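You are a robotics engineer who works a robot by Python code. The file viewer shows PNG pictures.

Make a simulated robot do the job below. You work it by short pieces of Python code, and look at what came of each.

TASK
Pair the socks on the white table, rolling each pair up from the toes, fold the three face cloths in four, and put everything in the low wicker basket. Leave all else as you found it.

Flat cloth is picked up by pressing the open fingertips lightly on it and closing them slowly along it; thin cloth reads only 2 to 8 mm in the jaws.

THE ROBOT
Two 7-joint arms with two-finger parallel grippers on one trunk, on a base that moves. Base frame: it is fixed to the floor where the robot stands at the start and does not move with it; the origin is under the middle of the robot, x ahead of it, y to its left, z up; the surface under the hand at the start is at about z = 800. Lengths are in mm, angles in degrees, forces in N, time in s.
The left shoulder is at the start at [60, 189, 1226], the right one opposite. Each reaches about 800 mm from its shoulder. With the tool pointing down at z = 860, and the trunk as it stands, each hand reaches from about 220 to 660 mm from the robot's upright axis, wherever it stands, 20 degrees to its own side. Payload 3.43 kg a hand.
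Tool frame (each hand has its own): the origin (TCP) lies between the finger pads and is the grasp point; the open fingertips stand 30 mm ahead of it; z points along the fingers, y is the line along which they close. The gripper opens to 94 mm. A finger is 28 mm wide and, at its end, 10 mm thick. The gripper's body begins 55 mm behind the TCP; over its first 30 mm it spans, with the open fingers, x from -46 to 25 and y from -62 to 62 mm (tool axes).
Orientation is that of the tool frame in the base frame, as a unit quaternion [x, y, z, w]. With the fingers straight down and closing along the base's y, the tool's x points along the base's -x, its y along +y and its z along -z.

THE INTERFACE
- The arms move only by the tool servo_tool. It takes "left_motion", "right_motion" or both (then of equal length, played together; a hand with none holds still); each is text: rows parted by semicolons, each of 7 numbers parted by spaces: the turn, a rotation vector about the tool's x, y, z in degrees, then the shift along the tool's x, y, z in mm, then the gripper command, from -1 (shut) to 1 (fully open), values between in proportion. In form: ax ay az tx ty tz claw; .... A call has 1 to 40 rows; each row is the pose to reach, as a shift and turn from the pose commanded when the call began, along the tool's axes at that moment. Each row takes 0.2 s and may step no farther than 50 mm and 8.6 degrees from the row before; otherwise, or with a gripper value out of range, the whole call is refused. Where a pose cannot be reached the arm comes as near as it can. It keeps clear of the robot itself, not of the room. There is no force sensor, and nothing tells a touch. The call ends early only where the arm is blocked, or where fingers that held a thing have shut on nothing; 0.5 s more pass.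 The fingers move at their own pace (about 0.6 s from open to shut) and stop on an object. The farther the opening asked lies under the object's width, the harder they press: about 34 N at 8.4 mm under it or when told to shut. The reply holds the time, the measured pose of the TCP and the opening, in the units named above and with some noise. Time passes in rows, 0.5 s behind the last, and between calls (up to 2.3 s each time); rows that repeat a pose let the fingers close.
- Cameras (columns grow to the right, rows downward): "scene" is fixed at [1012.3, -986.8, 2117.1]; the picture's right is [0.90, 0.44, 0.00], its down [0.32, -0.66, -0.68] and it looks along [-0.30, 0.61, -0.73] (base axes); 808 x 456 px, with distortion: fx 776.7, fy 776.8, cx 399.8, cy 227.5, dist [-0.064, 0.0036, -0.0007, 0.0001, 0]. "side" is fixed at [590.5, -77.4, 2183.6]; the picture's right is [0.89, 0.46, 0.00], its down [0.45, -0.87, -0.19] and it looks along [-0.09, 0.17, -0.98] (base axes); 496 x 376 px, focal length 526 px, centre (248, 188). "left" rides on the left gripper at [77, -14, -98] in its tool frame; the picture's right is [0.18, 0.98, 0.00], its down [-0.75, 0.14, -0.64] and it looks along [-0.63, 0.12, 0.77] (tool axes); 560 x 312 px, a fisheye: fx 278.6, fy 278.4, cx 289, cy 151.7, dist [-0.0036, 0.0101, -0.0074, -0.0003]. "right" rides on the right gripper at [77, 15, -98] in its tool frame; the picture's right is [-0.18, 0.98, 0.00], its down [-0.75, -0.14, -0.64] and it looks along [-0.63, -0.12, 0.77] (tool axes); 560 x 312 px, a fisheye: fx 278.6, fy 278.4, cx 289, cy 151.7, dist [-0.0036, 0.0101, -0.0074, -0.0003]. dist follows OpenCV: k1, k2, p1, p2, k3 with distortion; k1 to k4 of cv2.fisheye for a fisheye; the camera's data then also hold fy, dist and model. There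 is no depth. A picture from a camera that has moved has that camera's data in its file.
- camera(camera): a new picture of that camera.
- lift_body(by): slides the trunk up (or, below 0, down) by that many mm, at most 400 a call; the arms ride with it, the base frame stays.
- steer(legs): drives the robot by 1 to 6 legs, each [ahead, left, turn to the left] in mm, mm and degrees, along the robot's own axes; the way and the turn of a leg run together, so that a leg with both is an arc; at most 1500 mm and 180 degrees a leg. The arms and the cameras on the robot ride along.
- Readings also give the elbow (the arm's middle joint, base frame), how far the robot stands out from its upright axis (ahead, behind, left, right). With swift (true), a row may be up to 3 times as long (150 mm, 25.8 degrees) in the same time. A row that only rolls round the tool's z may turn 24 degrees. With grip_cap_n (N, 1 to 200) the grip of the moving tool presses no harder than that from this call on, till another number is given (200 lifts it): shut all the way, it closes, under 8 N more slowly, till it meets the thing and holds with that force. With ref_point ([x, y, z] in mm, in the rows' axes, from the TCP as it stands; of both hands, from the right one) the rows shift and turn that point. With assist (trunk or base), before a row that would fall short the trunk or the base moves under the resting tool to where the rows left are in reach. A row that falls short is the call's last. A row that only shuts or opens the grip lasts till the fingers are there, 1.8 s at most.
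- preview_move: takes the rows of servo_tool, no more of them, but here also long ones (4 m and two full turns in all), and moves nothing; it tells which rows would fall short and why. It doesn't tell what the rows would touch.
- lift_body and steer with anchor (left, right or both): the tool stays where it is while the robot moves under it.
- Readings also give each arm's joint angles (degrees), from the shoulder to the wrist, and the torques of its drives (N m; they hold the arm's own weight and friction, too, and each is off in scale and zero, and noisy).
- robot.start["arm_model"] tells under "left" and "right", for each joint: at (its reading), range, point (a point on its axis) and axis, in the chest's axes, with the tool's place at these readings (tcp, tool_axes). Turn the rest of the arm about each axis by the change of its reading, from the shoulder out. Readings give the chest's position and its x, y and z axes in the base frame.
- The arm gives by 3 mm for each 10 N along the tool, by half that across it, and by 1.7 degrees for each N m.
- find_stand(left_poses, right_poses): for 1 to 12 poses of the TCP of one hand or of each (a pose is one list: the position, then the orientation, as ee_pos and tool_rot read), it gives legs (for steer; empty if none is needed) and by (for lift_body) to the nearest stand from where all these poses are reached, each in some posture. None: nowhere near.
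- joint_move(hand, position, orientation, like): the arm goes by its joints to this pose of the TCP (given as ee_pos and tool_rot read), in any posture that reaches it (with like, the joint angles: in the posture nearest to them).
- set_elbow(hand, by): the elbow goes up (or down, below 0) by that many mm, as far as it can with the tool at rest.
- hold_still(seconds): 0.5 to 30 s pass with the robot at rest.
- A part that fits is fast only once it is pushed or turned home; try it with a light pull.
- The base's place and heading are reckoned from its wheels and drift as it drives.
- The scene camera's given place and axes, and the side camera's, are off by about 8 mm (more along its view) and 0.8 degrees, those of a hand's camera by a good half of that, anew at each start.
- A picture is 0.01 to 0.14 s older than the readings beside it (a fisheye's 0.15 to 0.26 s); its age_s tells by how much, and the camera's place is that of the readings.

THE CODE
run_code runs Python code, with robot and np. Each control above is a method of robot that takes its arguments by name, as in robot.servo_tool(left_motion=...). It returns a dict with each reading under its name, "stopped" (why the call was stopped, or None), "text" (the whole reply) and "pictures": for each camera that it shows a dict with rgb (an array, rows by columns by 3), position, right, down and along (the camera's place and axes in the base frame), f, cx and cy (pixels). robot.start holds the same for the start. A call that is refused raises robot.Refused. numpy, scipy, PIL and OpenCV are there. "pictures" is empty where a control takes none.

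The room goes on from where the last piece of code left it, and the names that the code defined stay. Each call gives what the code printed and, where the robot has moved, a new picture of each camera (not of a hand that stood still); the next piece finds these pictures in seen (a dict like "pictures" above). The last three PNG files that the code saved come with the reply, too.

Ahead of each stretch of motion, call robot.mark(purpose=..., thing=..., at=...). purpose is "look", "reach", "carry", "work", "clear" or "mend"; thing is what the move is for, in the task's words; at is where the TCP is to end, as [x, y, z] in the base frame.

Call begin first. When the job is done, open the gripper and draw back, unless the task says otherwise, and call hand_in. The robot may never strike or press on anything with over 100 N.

Request:
begin()

```text
The code runs in /workdir/runs/start0.
t: 0.0
left_ee_pos: [371.7, 346.8, 1025.7]
left_tool_rot: [0.001, 1.0, -0.001, -0.004]
left_width: 94.0
left_joint angles: [26.8, 24.2, 19.9, 110.2, -0.2, 26.1, -26.7]
left_joint torques: [-1.27, -12.17, -7.08, -2.97, -0.01, -0.06, 0.04]
left_elbow: [239.0, 279.0, 1459.9]
right_ee_pos: [344.2, -71.3, 1013.9]
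right_tool_rot: [0.001, 1.0, 0.001, 0.001]
right_width: 94.0
right_joint angles: [-22.4, 18.8, 25.4, 117.3, 0.0, 18.2, 22.5]
right_joint torques: [0.61, -9.47, -6.03, -2.39, -0.04, 0.17, 0.02]
right_elbow: [233.0, -118.2, 1465.1]
trunk travel left (down, up): [-798.0, 192.0]
robot x, y, heading: [0.2, 3.5, -0.1]
stands out: [430.0, 230.0, 410.0, 270.0]
chest position: [1.7, 1.0, 1225.2]
chest axes: [[1.0, 0.0, -0.0014], [0.0, 1.0, -0.0009], [0.0014, 0.0009, 1.0]]
at 0 s; pictures: scene, right, left, side
```

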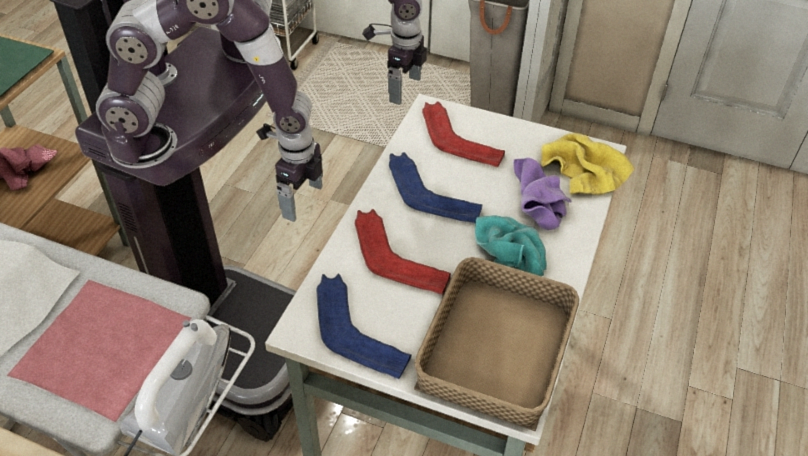

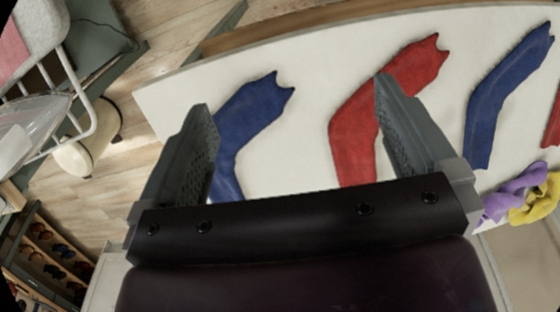

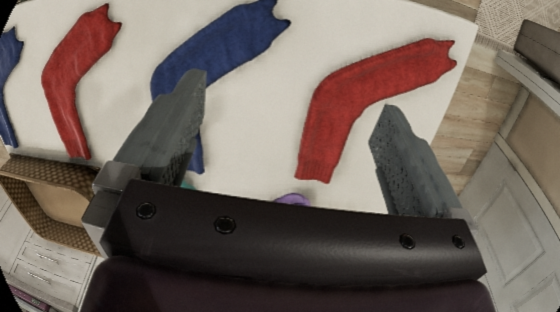

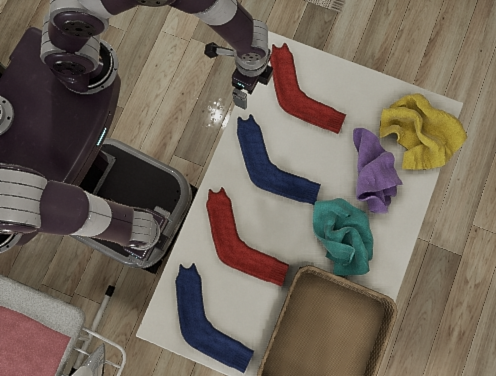

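```python
import numpy as np, cv2, json
from PIL import Image
print(robot.start.keys())
for k,v in robot.start['pictures'].items():
    print(k,{a:(b if a!='rgb' else b.shape) for a,b in v.items()})
print(robot.start['arm_model'])
print([m for m in dir(robot) if not m.startswith('_')])
for k in ['scene','side']:
    im=robot.start['pictures'][k]['rgb']
    Image.fromarray(im).resize((im.shape[1]*2,im.shape[0]*2) if k=='scene' else (im.shape[1]*3,im.shape[0]*3),Image.LANCZOS).save(k+'_big.png')
```

```text
dict_keys(['stopped', 'text', 't', 'left_ee_pos', 'left_tool_rot', 'left_width', 'left_joint angles', 'left_joint torques', 'left_elbow', 'right_ee_pos', 'right_tool_rot', 'right_width', 'right_joint angles', 'right_joint torques', 'right_elbow', 'trunk travel left (down, up)', 'robot x, y, heading', 'stands out', 'chest position', 'chest axes', 'pictures', 'arm_model'])
scene {'position': array([1012.3, -986.8, 2117.1]), 'right': array([0.8984, 0.4391, 0.    ]), 'down': array([ 0.3201, -0.655 , -0.6845]), 'along': array([-0.3006,  0.6149, -0.729 ]), 'f': 776.7, 'cx': 399.8, 'cy': 227.5, 'fy': 776.8, 'dist': array([-0.064 ,  0.0036, -0.0007,  0.0001,  0.    ]), 'model': 'radial', 'age_s': 0.091, 'rgb': (456, 808, 3)}
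right {'position': array([ 267.3,  -56.7, 1111.5]), 'right': array([0.1858, 0.9826, 0.0021]), 'down': array([ 0.752 , -0.1436,  0.6432]), 'along': array([ 0.6323, -0.1179, -0.7657]), 'f': 278.6, 'cx': 289.0, 'cy': 151.7, 'fy': 278.4, 'dist': array([-0.0036,  0.0101, -0.0074, -0.0003]), 'model': 'fisheye', 'age_s': 0.218, 'rgb': (312, 560, 3)}
left {'position': array([ 295.5,  332.6, 1123.3]), 'right': array([-1.824e-01,  9.832e-01, -3.000e-04]), 'down': array([0.7592, 0.141 , 0.6353]), 'along': array([ 0.6247,  0.1157, -0.7722]), 'f': 278.6, 'cx': 289.0, 'cy': 151.7, 'fy': 278.4, 'dist': array([-0.0036,  0.0101, -0.0074, -0.0003]), 'model': 'fisheye', 'age_s': 0.19, 'rgb': (312, 560, 3)}
side {'position': array([ 590.5,  -77.4, 2183.6]), 'right': array([0.8891, 0.4578, 0.    ]), 'down': array([ 0.4494, -0.8729, -0.1901]), 'along': array([-0.087 ,  0.169 , -0.9818]), 'f': 526.2, 'cx': 248.0, 'cy': 188.0, 'age_s': 0.098, 'rgb': (376, 496, 3)}
{'left': {'at': [26.8, 24.21, 19.86, 110.19, -0.19, 26.12, -26.72], 'range': [[-129.0, 129.0], [-18.0, 155.0], [-26.0, 95.0], [2.0, 147.0], [-164.0, 164.0], [-115.0, 55.0], [-172.0, 172.0]], 'point': [[58.5, 187.9, -99.4], [58.3, 187.8, 0.6], [116.2, 217.0, 145.5], [236.9, 278.0, 235.7], [298.4, 309.0, 172.9], [370.0, 345.2, 7.4], [369.6, 345.2, -62.6]], 'axis': [[-0.0014, -0.0009, 1.0], [-0.4509, 0.8926, 0.0001], [-0.4509, 0.8926, 0.0001], [-0.4509, 0.8926, 0.0001], [-0.3889, -0.1966, 0.9001], [-0.4482, 0.8939, 0.0016], [0.0051, 0.0008, 1.0]], 'slides': [False, False, False, False, False, False, False], 'tcp': [368.9, 345.0, -197.6], 'tool_axes': [[-1.0, 0.0015, 0.0051], [0.0015, 1.0, -0.0008], [-0.0051, -0.0008, -1.0]]}, 'right': {'at': [-22.41, 18.8, 25.43, 117.35, 0.04, 18.17, 22.46], 'range': [[-129.0, 129.0], [-18.0, 155.0], [-26.0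, 95.0], [2.0, 147.0], [-164.0, 164.0], [-115.0, 55.0], [-172.0, 172.0]], 'point': [[58.5, -189.8, -99.7], [58.3, -189.9, 0.3], [105.4, -170.5, 150.7], [230.7, -118.9, 240.5], [286.5, -95.9, 169.4], [340.4, -73.5, -5.0], [340.8, -73.4, -75.0]], 'axis': [[0.0014, 0.0009, -1.0], [-0.3812, 0.9245, 0.0003], [-0.3812, 0.9245, 0.0003], [-0.3812, 0.9245, 0.0003], [0.2934, 0.1213, -0.9483], [-0.3806, 0.9247, 0.0005], [0.0053, 0.0027, -1.0]], 'slides': [False, False, False, False, False, False, False], 'tcp': [341.5, -73.0, -210.0], 'tool_axes': [[-1.0, 0.0015, -0.0053], [0.0015, 1.0, 0.0027], [0.0053, 0.0027, -1.0]]}}
['Refused', 'start']
at 0 s; pictures: scene_big.png, side_big.png
```

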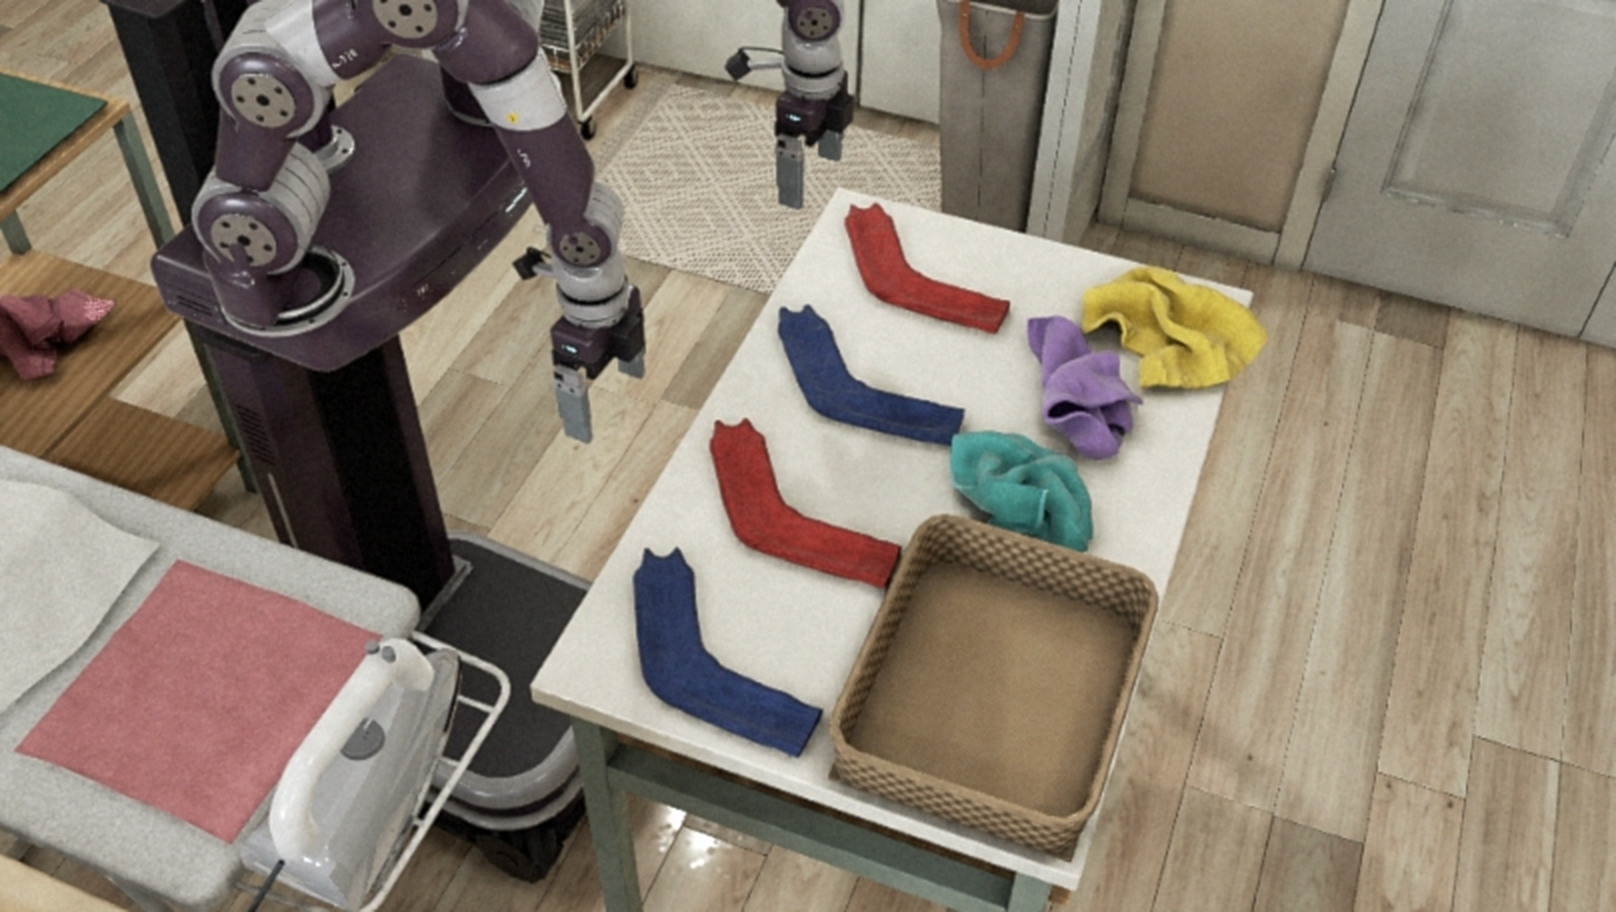

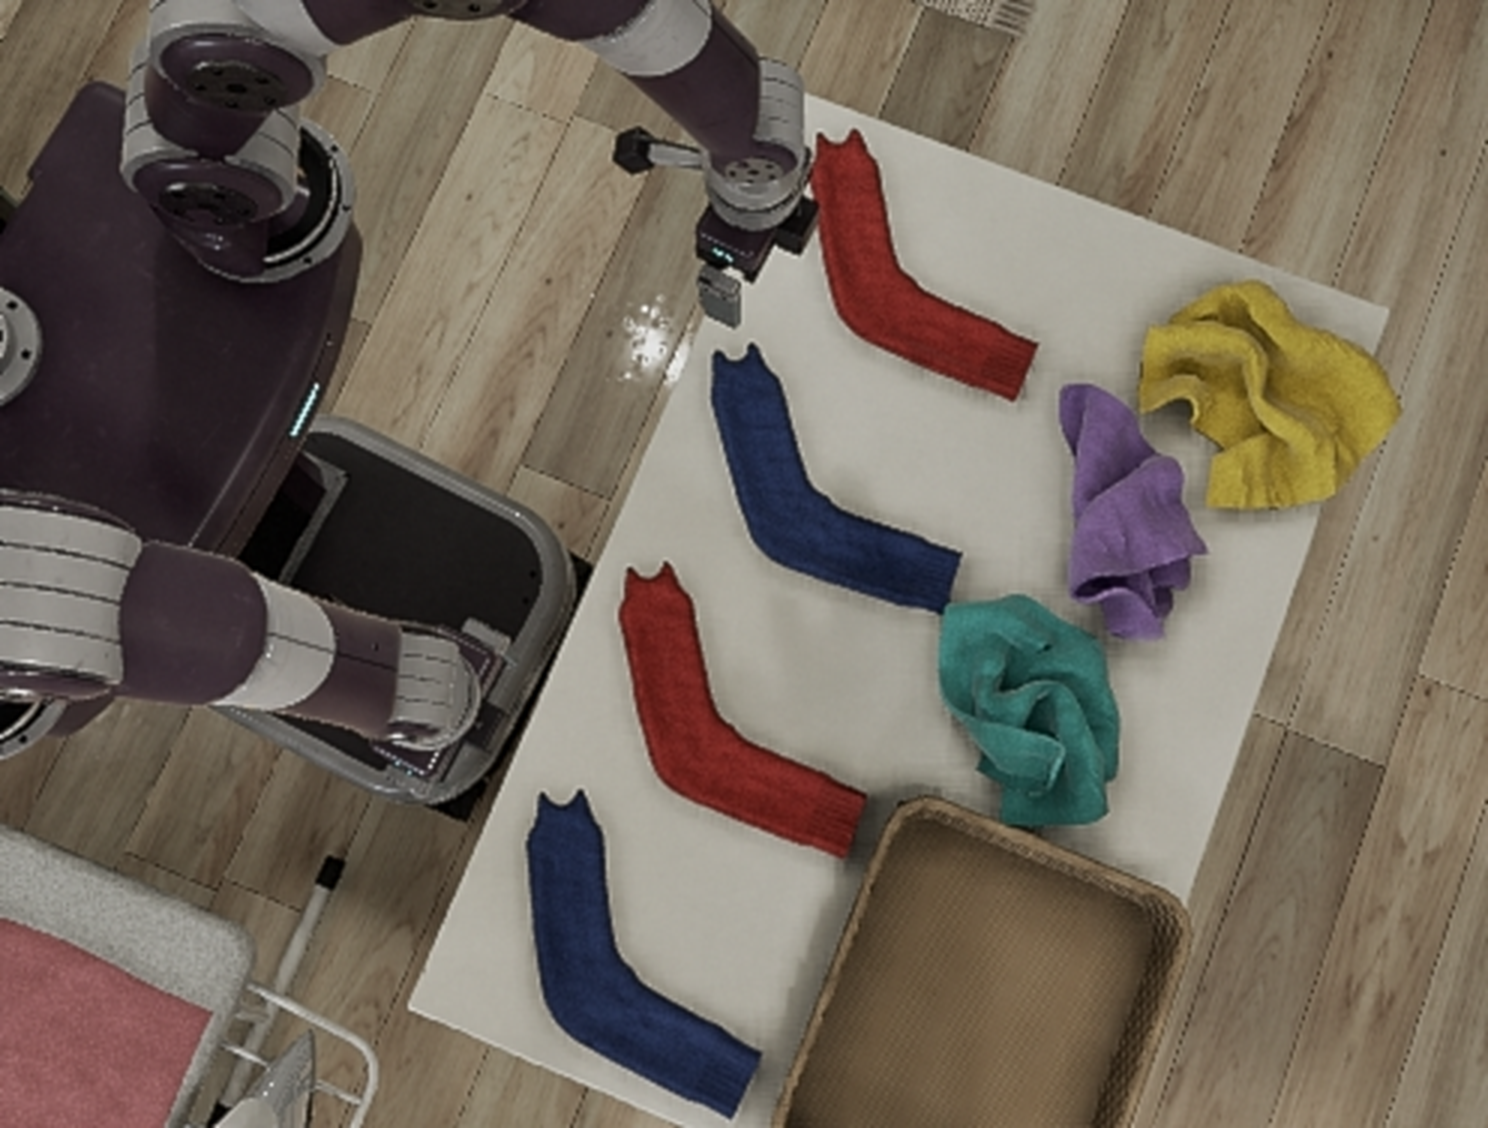

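```python
from scipy.spatial.transform import Rotation as Rot
from PIL import ImageDraw
def Kof(p): return np.array([[p['f'],0,p['cx']],[0,p.get('fy',p['f']),p['cy']],[0,0,1.]])
def Rcam(p): return np.array([p['right'],p['down'],p['along']],float)
def proj(p,P):
    P=np.atleast_2d(np.array(P,float)); c=(P-p['position'])@Rcam(p).T
    fy=p.get('fy',p['f'])
    if p.get('model')=='fisheye':
        r=np.hypot(c[:,0],c[:,1])+1e-9; th=np.arctan2(r,c[:,2]); k=p['dist']
        td=th*(1+k[0]*th**2+k[1]*th**4+k[2]*th**6+k[3]*th**8)
        td=np.where(th>1.5,10,td)
        x=td*c[:,0]/r; y=td*c[:,1]/r
    else:
        x=c[:,0]/c[:,2]; y=c[:,1]/c[:,2]
        if 'dist' in p:
            k1,k2,p1,p2,k3=p['dist']; r2=x*x+y*y; s=1+k1*r2+k2*r2**2+k3*r2**3
            x,y=x*s+2*p1*x*y+p2*(r2+2*x*x), y*s+p1*(r2+2*y*y)+2*p2*x*y
    return np.stack([p['f']*x+p['cx'],fy*y+p['cy']],1)
def ray(p,uv):
    uv=np.array(uv,float).reshape(-1,1,2)
    if p.get('model')=='fisheye': n=cv2.fisheye.undistortPoints(uv,Kof(p),np.array(p['dist'],float))
    else: n=cv2.undistortPoints(uv,Kof(p),np.array(p.get('dist',np.zeros(5)),float))
    n=n.reshape(-1,2); d=np.c_[n,np.ones(len(n))]@Rcam(p)
    return d/np.linalg.norm(d,axis=1,keepdims=True)
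def unproj(p,uv,z):
    d=ray(p,uv); t=(z-p['position'][2])/d[:,2]
    return p['position']+d*t[:,None]
def tri(obs):
    A=np.zeros((3,3)); b=np.zeros(3); L=[]
    for p,uv in obs:
        d=ray(p,uv)[0]; M=np.eye(3)-np.outer(d,d); A+=M; b+=M@p['position']; L.append((M,p['position']))
    X=np.linalg.solve(A,b)
    return X.round(1),[round(float(np.linalg.norm(M@(X-o))),1) for M,o in L]
def ortho(p,z=800,xr=(350,1100),yr=(-450,650),s=1.2,grid=50,name=None,marks=None):
    # picture up = +x, picture left = +y
    H=int((xr[1]-xr[0])*s); W=int((yr[1]-yr[0])*s)
    X=xr[1]-(np.arange(H)+.5)/s; Y=yr[1]-(np.arange(W)+.5)/s
    XX,YY=np.meshgrid(X,Y,indexing='ij')
    uv=proj(p,np.c_[XX.ravel(),YY.ravel(),np.full(XX.size,z)]).astype(np.float32)
    im=cv2.remap(p['rgb'],uv[:,0].reshape(H,W),uv[:,1].reshape(H,W),cv2.INTER_CUBIC)
    if grid:
        ov=im.copy()
        for x in range(int(np.ceil(xr[0]/grid)*grid),int(xr[1]),grid):
            r=int((xr[1]-x)*s); cv2.line(ov,(0,r),(W,r),(0,0,0),1)
        for y in range(int(np.ceil(yr[0]/grid)*grid),int(yr[1]),grid):
            c=int((yr[1]-y)*s); cv2.line(ov,(c,0),(c,H),(0,0,0),1)
        im=cv2.addWeighted(ov,.25,im,.75,0)
        for x in range(int(np.ceil(xr[0]/grid)*grid),int(xr[1]),grid):
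            cv2.putText(im,str(x),(2,int((xr[1]-x)*s)-2),cv2.FONT_HERSHEY_SIMPLEX,.42,(0,0,255),1,cv2.LINE_AA)
        for y in range(int(np.ceil(yr[0]/grid)*grid),int(yr[1]),grid):
            cv2.putText(im,str(y),(int((yr[1]-y)*s)+2,12),cv2.FONT_HERSHEY_SIMPLEX,.42,(0,0,255),1,cv2.LINE_AA)
    for m in (marks or []):
        cv2.circle(im,(int((yr[1]-m[1])*s),int((xr[1]-m[0])*s)),4,(255,0,255),1,cv2.LINE_AA)
    if name: Image.fromarray(im).save(name)
    return im
P0=robot.start['pictures']
sc,sd,L0,R0=P0['scene'],P0['side'],P0['left'],P0['right']
def h(u,v,k): return ((u+.5)/k-.5,(v+.5)/k-.5)
print('corner near right',tri([(sc,h(532,685,2)),(sd,h(409,1007,3)),(R0,(132,92))]))
print('corner far left',tri([(sc,h(1252,294,2)),(sd,h(1389,309,3))]))
print('red1 cuff',tri([(sc,h(1010,301,2)),(sd,h(1039,344,3)),(L0,(329,183))]))
print('red1 cuff2',tri([(sc,h(996,333,2)),(sd,h(1016,401,3)),(L0,(296,178))]))
print('blue toe',tri([(sc,h(678,547,2)),(sd,h(582,790,3)),(R0,(294,88))]))
print('red toe',tri([(sc,h(746,419,2)),(sd,h(668,561,3)),(R0,(449,51)),(L0,(122,23))]))
ortho(sd,name='o1.png'); ortho(sc,name='o2.png');
```

```text
corner near right (array([ 379.7, -298.3,  810.9]), [9.9, 14.1, 8.2])
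corner far left (array([876.9, 638.1, 806.7]), [7.9, 7.9])
red1 cuff (array([604. , 459.2, 817.5]), [7.5, 9.0, 8.2])
red1 cuff2 (array([607.9, 404.3, 810.6]), [7.2, 9.6, 6.9])
blue toe (array([423.6, -78. , 817.1]), [7.4, 11.8, 7.4])
red toe (array([395.1, 133. , 804.2]), [10.7, 10.5, 7.4, 8.8])
at 0 s; pictures: o1.png, o2.png
```

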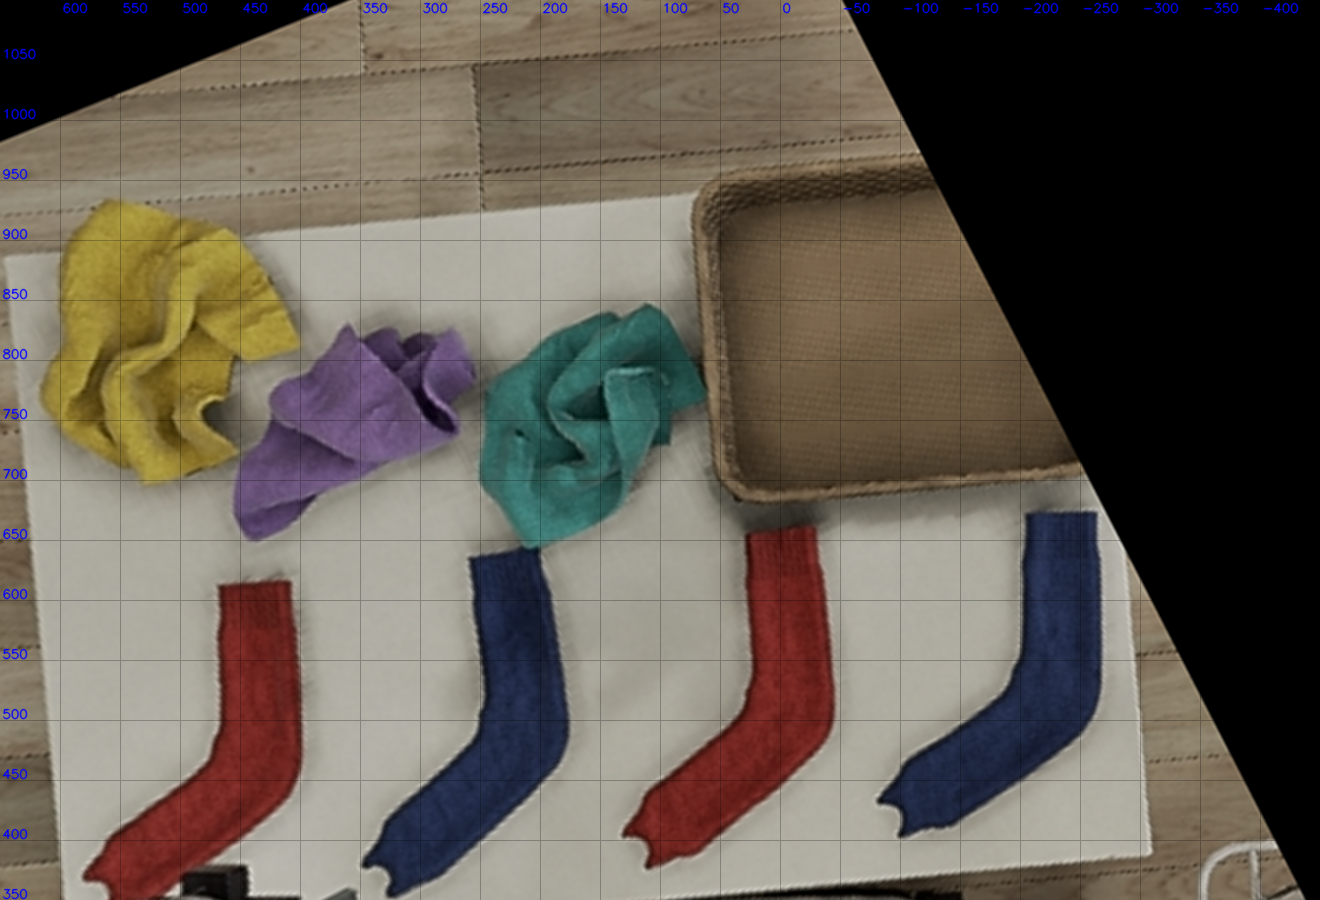

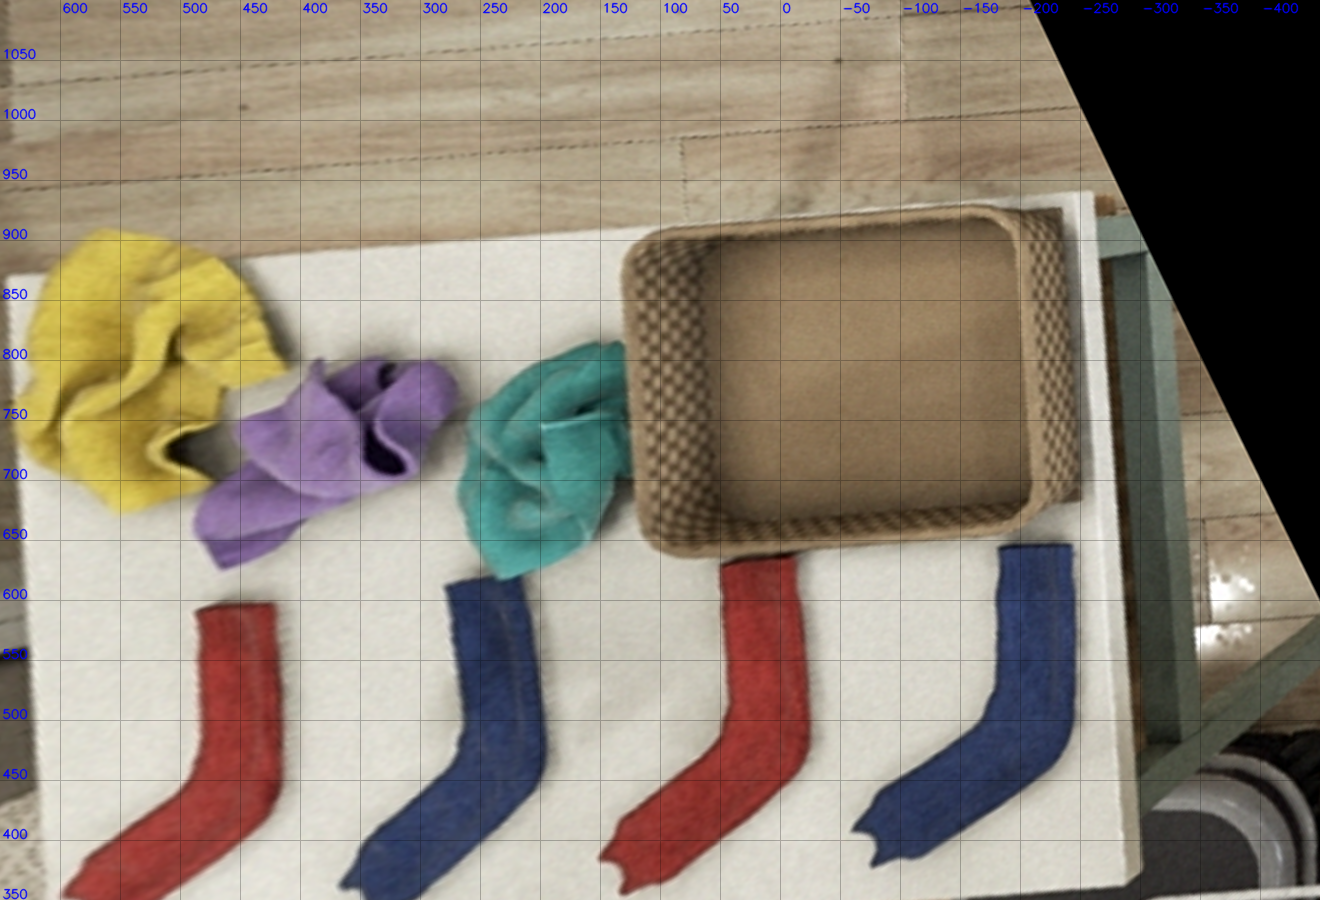

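```python
def big(p,name,k=3,box=None):
    im=Image.fromarray(p['rgb'])
    if box: im=im.crop(box)
    im=im.resize((int(im.width*k),int(im.height*k)),Image.BICUBIC); im.save(name)
big(L0,'l.png'); big(R0,'r.png')
ortho(L0,xr=(280,700),s=1.0,name='a.png'); ortho(R0,xr=(280,700),s=1.0,name='b.png')
Image.fromarray(np.vstack([np.array(Image.open('a.png')),np.array(Image.open('b.png'))])).save('ab.png')
big(L0,'l.png'); big(R0,'r.png')
```

```text
at 0 s; pictures: ab.png, l.png, r.png
```

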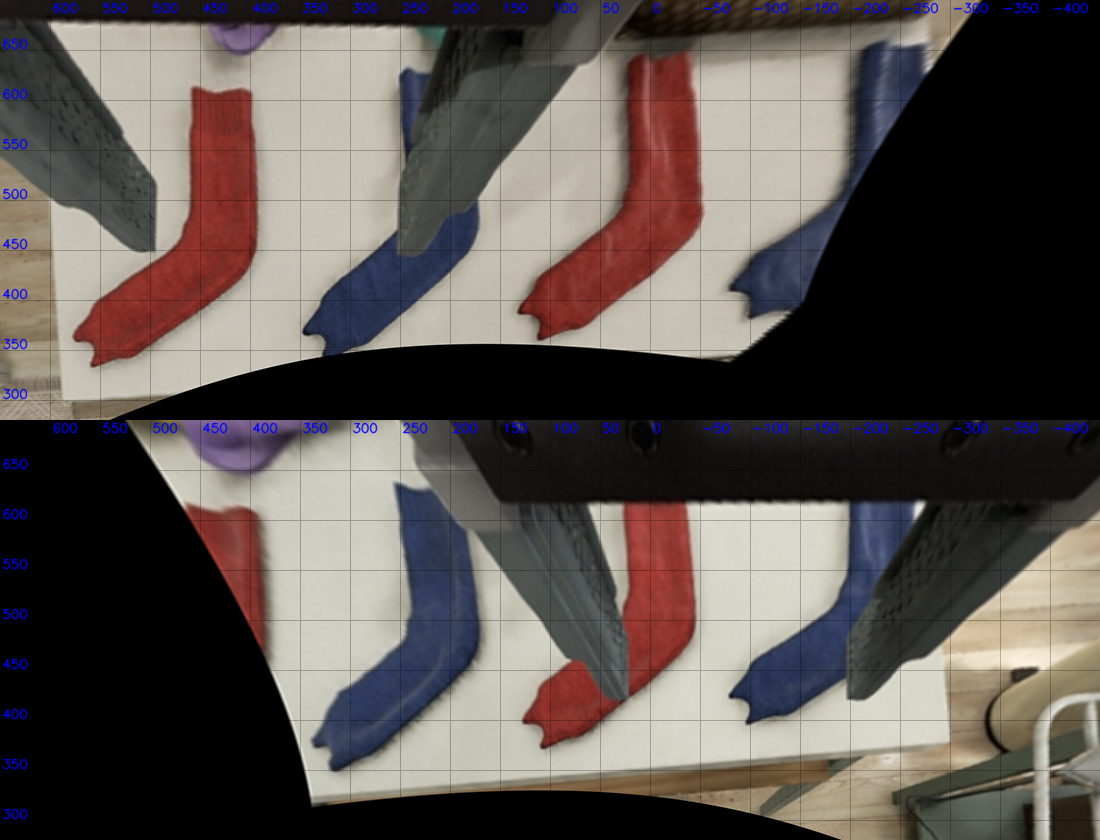

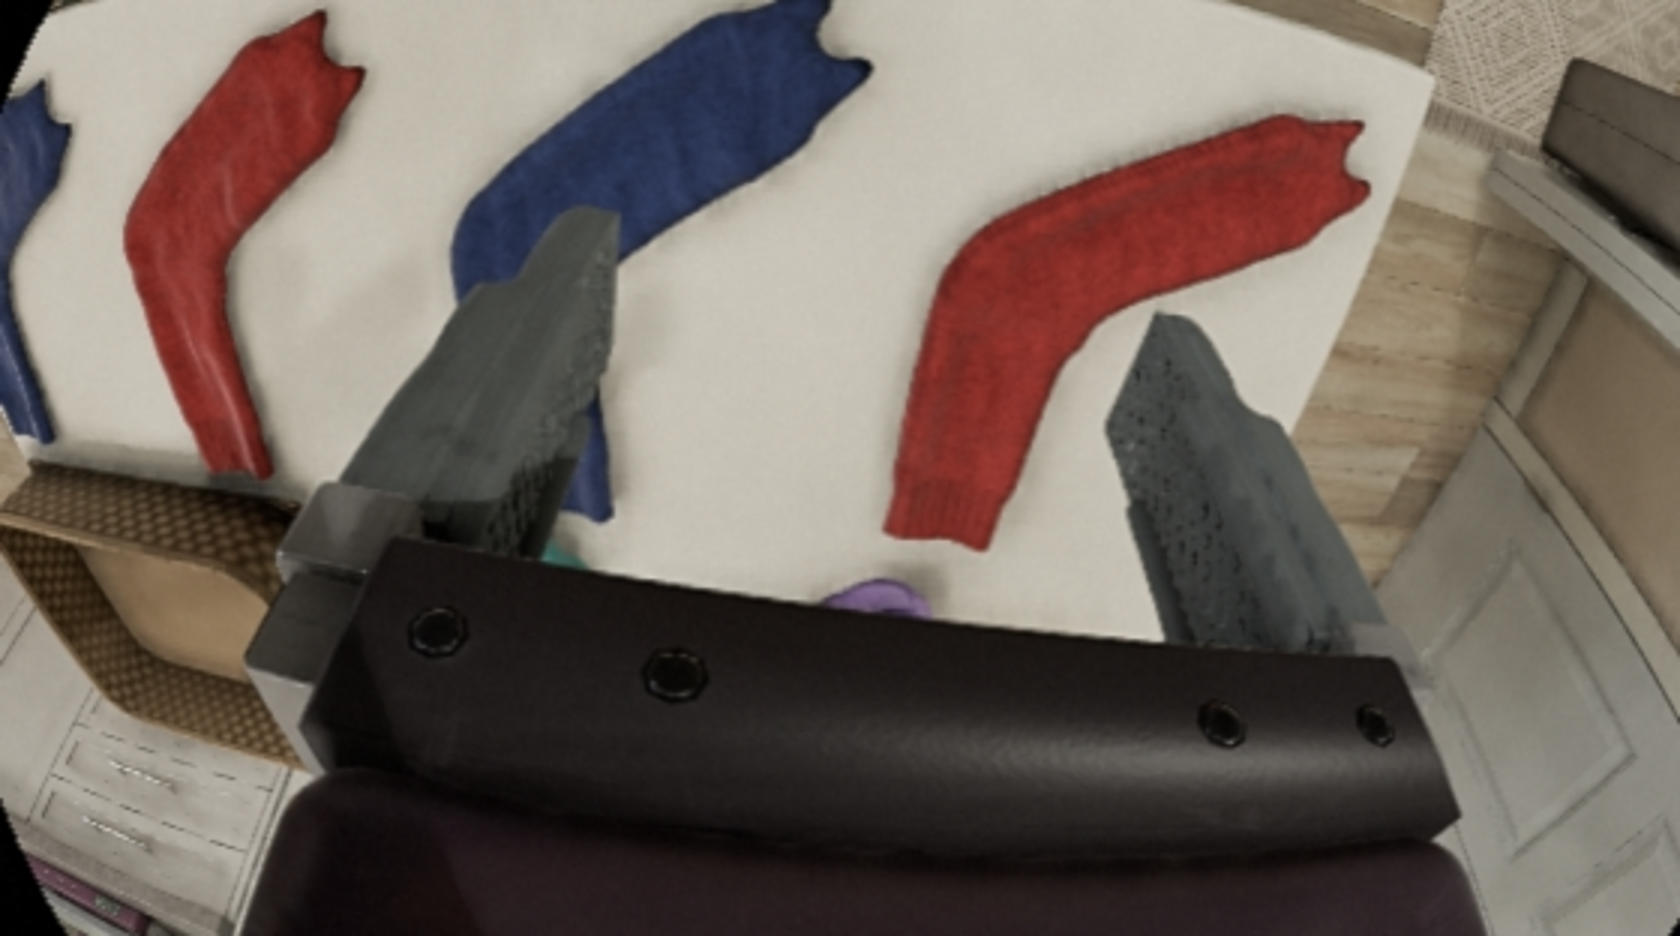

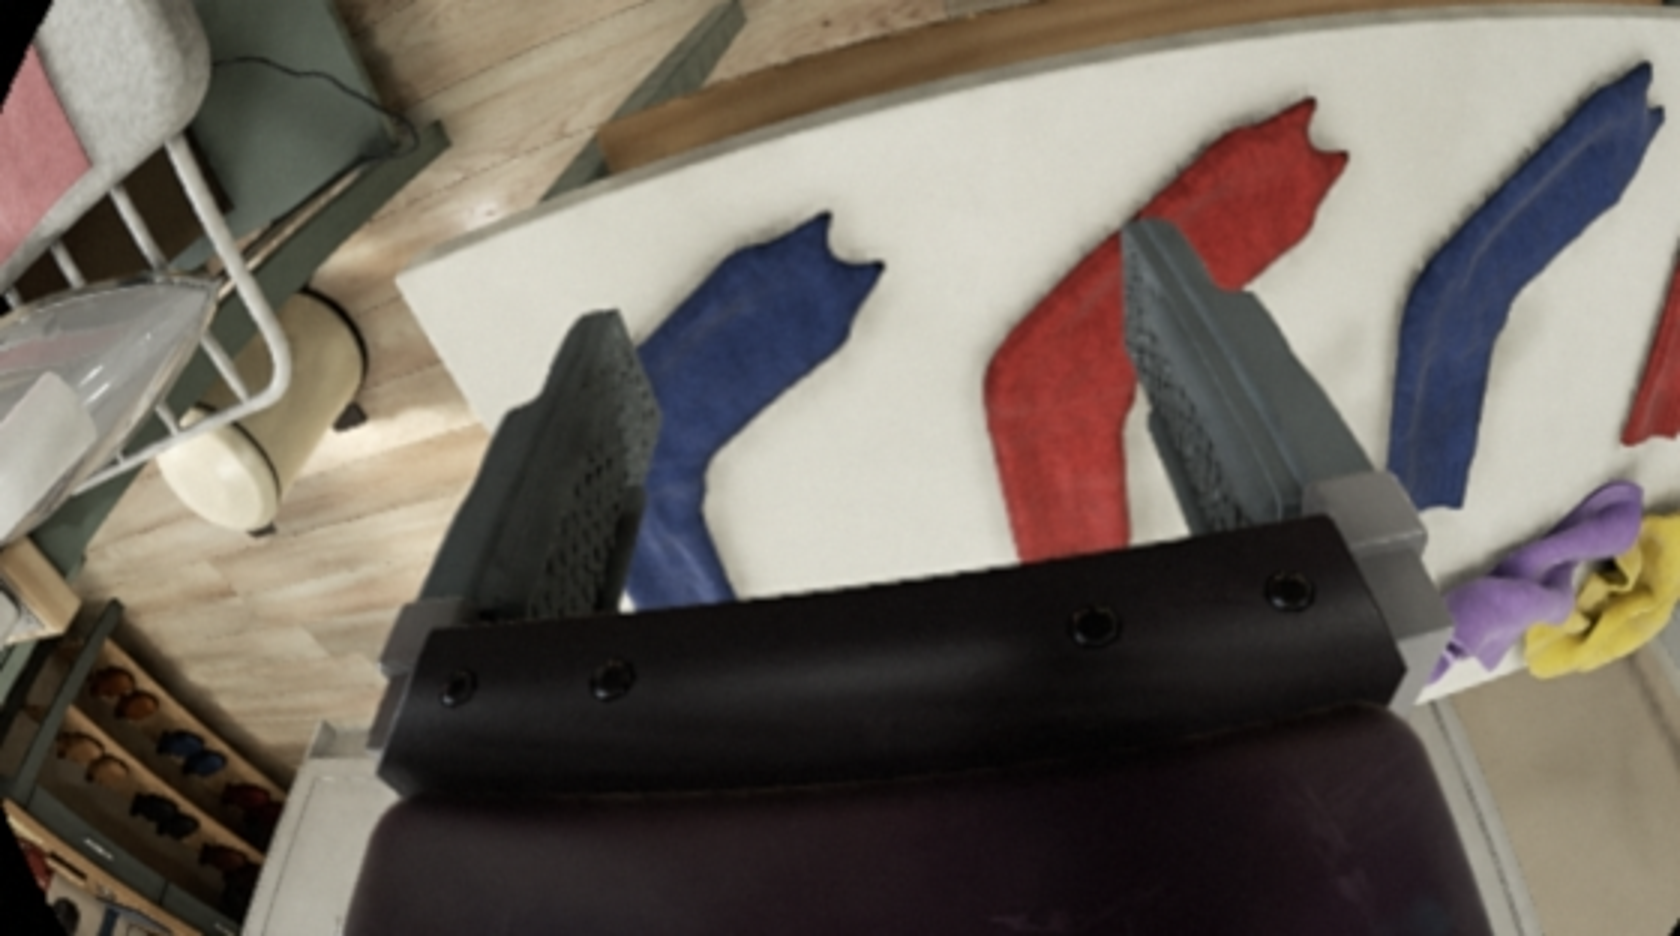

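```python
from scipy.optimize import least_squares
obs={
'scene':(2,{'nr':(532,685),'nl':(838,188),'fl':(1252,294),'RAtl':(877,203),'RAtr':(851,205),'RAcl':(1010,301),'RAcr':(996,333),'BAtl':(808,305),'BAtr':(781,307),'BAcl':(964,409),'RBtl':(746,419),'RBtr':(716,420),'RBcl':(901,545),'RBcr':(886,588),'BBtl':(678,547),'BBtr':(646,548),'BBcl':(823,710),'BBcr':(800,756)}),
'side':(3,{'nr':(409,1007),'fl':(1389,309),'RAtl':(856,129),'RAtr':(820,133),'RAcl':(1039,344),'RAcr':(1016,401),'BAtl':(753,343),'BAtr':(716,346),'BAcl':(963,553),'RBtl':(668,561),'RBtr':(629,567),'RBcl':(867,795),'RBcr':(846,858),'BBtl':(582,790),'BBtr':(541,793),'BBcl':(761,1053),'BBcr':(734,1118)}),
'left':(3,{'nl':(1434,77),'RAtl':(1369,187),'RAtr':(1364,122),'RAcl':(987,549),'RAcr':(885,531),'BAtl':(873,66),'BAcl':(611,518),'RBtl':(365,68),'RBtr':(324,10),'RBcl':(270,478),'BBtl':(71,126),'BBtr':(45,80)}),
'right':(3,{'nr':(397,279),'BBtl':(885,264),'BBtr':(829,211),'RBtl':(1349,153),'RBtr':(1313,97),'BAtl':(1664,109),'BAtr':(1648,62),'BAcl':(1461,508),'RAcr':(1622,443)})}
names=sorted({n for c in obs for n in obs[c][1]}); cams=list(obs)
def adj(p,d):
    q=dict(p); Rc=Rcam(p); Rn=Rot.from_rotvec(np.radians(d[3:])).as_matrix()@Rc
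    q['position']=p['position']+np.array(d[:3])@Rc; q['right'],q['down'],q['along']=Rn; return q
X0=np.array([unproj(sc,h(*obs['scene'][1][n],2),800)[0] for n in names])
def res(v):
    D=v[:24].reshape(4,6); z0=v[24]; X=v[25:].reshape(-1,3); r=[]
    for i,c in enumerate(cams):
        k,o=obs[c]; q=adj(P0[c],D[i])
        for n,uv in o.items(): r+=list((proj(q,X[names.index(n)])[0]-h(*uv,k))/0.6)
        r+=list(D[i,:3]/([5,5,9] if i<2 else [3.5,3.5,3.5]))+list(D[i,3:]/(0.5 if i<2 else 0.4))
    for j,n in enumerate(names): r.append((X[j,2]-z0)/.3 if len(n)==2 else (X[j,2]-z0-3)/2)
    return np.array(r)
s=least_squares(res,np.r_[np.zeros(24),800,X0.ravel()])
D=s.x[:24].reshape(4,6); print(D.round(2),s.x[24],s.cost*2,len(s.fun))
cov=np.linalg.inv(s.jac.T@s.jac); print('sd z',cov[24,24]**.5)
PT=dict(zip(names,s.x[25:].reshape(-1,3).round(1))); print(PT)
CAL=dict(zip(cams,D))
def toolpts(rd,hand,pts):
    return np.array(rd[hand+'_ee_pos'])+Rot.from_quat(rd[hand+'_tool_rot']).apply(pts)
tips=np.array([[x,y,30] for y in(-47,47) for x in(-14,14)]+[[x,y,30] for y in(-57,57) for x in(-14,14)])
ims=[]
for c in ['left','right']:
    im=cv2.resize(P0[c]['rgb'],None,fx=2,fy=2,interpolation=cv2.INTER_CUBIC)
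    for q,col in((P0[c],(255,255,0)),(adj(P0[c],CAL[c]),(0,255,0))):
        for u in proj(q,toolpts(robot.start,c,tips)): cv2.circle(im,tuple(int(round(a*2+.5)) for a in u),2,col,-1)
    ims.append(im[:400])
Image.fromarray(np.vstack(ims)).save('a.png')
im=cv2.resize(sc['rgb'],None,fx=4,fy=4,interpolation=cv2.INTER_CUBIC)
for c in ['left','right']:
    for q,col in((sc,(255,255,0)),(adj(sc,CAL['scene']),(0,255,0))):
        for u in proj(q,toolpts(robot.start,c,tips)): cv2.circle(im,tuple(int(round(a*4+1.5)) for a in u),2,col,-1)
Image.fromarray(im[100:950,950:1850]).save('b.png')
```

```text
[[-1.46e+00  6.67e+00 -8.40e+00  2.50e-01 -3.00e-02  4.20e-01]
 [ 6.50e-01 -1.58e+00  2.11e+01 -1.70e-01  4.90e-01 -5.60e-01]
 [ 3.90e-01  2.48e+00  3.80e+00 -3.60e-01 -3.70e-01  5.80e-01]
 [-1.70e-01  5.00e-02 -7.34e+00 -6.70e-01 -1.10e-01  1.00e-02]] 797.4224943155742 86.8919126000856 154
sd z 3.162068211842243
{'BAcl': array([622.5, 255.2, 804.9]), 'BAtl': array([368.5, 348.6, 798. ]), 'BAtr': array([341.4, 327.7, 799.2]), 'BBcl': array([ 653.9, -200. ,  801.8]), 'BBcr': array([ 656.8, -257. ,  800.7]), 'BBtl': array([418. , -76.8, 799.2]), 'BBtr': array([388.9, -94.7, 800.5]), 'RAcl': array([601.7, 459.3, 805.6]), 'RAcr': array([604.4, 403.2, 800.5]), 'RAtl': array([360.2, 576.2, 798.7]), 'RAtr': array([332.2, 557.8, 799.8]), 'RBcl': array([639.1,  29.4, 805.1]), 'RBcr': array([646.4, -27. , 800.1]), 'RBtl': array([391.7, 133.5, 798. ]), 'RBtr': array([364.3, 113.2, 799.9]), 'fl': array([872.1, 632.3, 797.4]), 'nl': array([299. , 586.5, 797.4]), 'nr': array([ 373.4, -301.6,  797.4])}
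at 0 s; pictures: a.png, b.png
```

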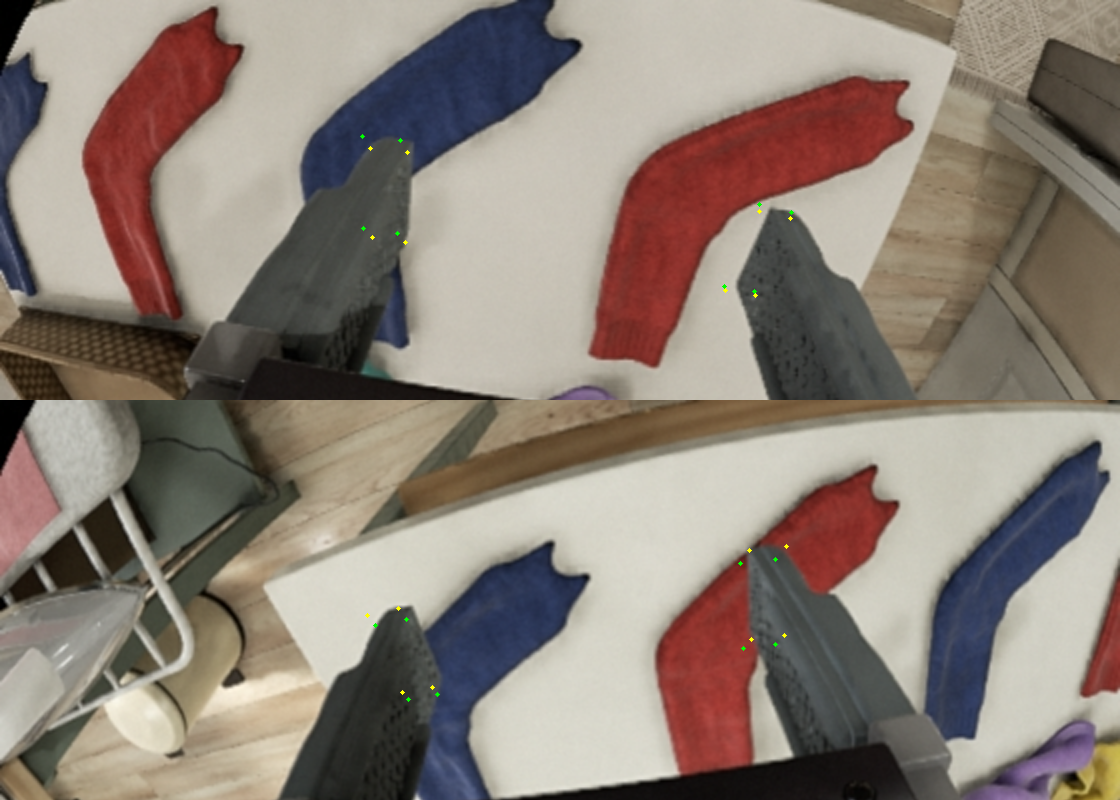

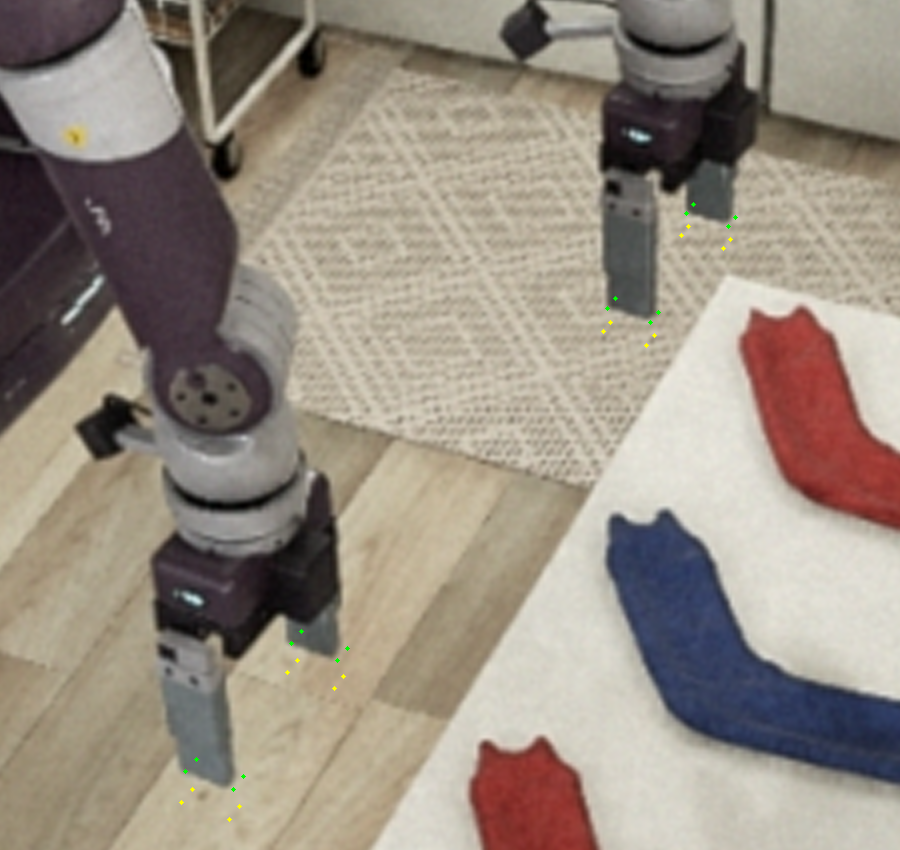

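```python
big(sc,'a.png',k=4,box=(170,230,580,456))
big(sd,'b.png',k=5,box=(40,110,260,376))
ortho(adj(sd,CAL['side']),z=800,xr=(250,1000),name='o1.png');
```

```text
at 0 s; pictures: a.png, b.png, o1.png
```

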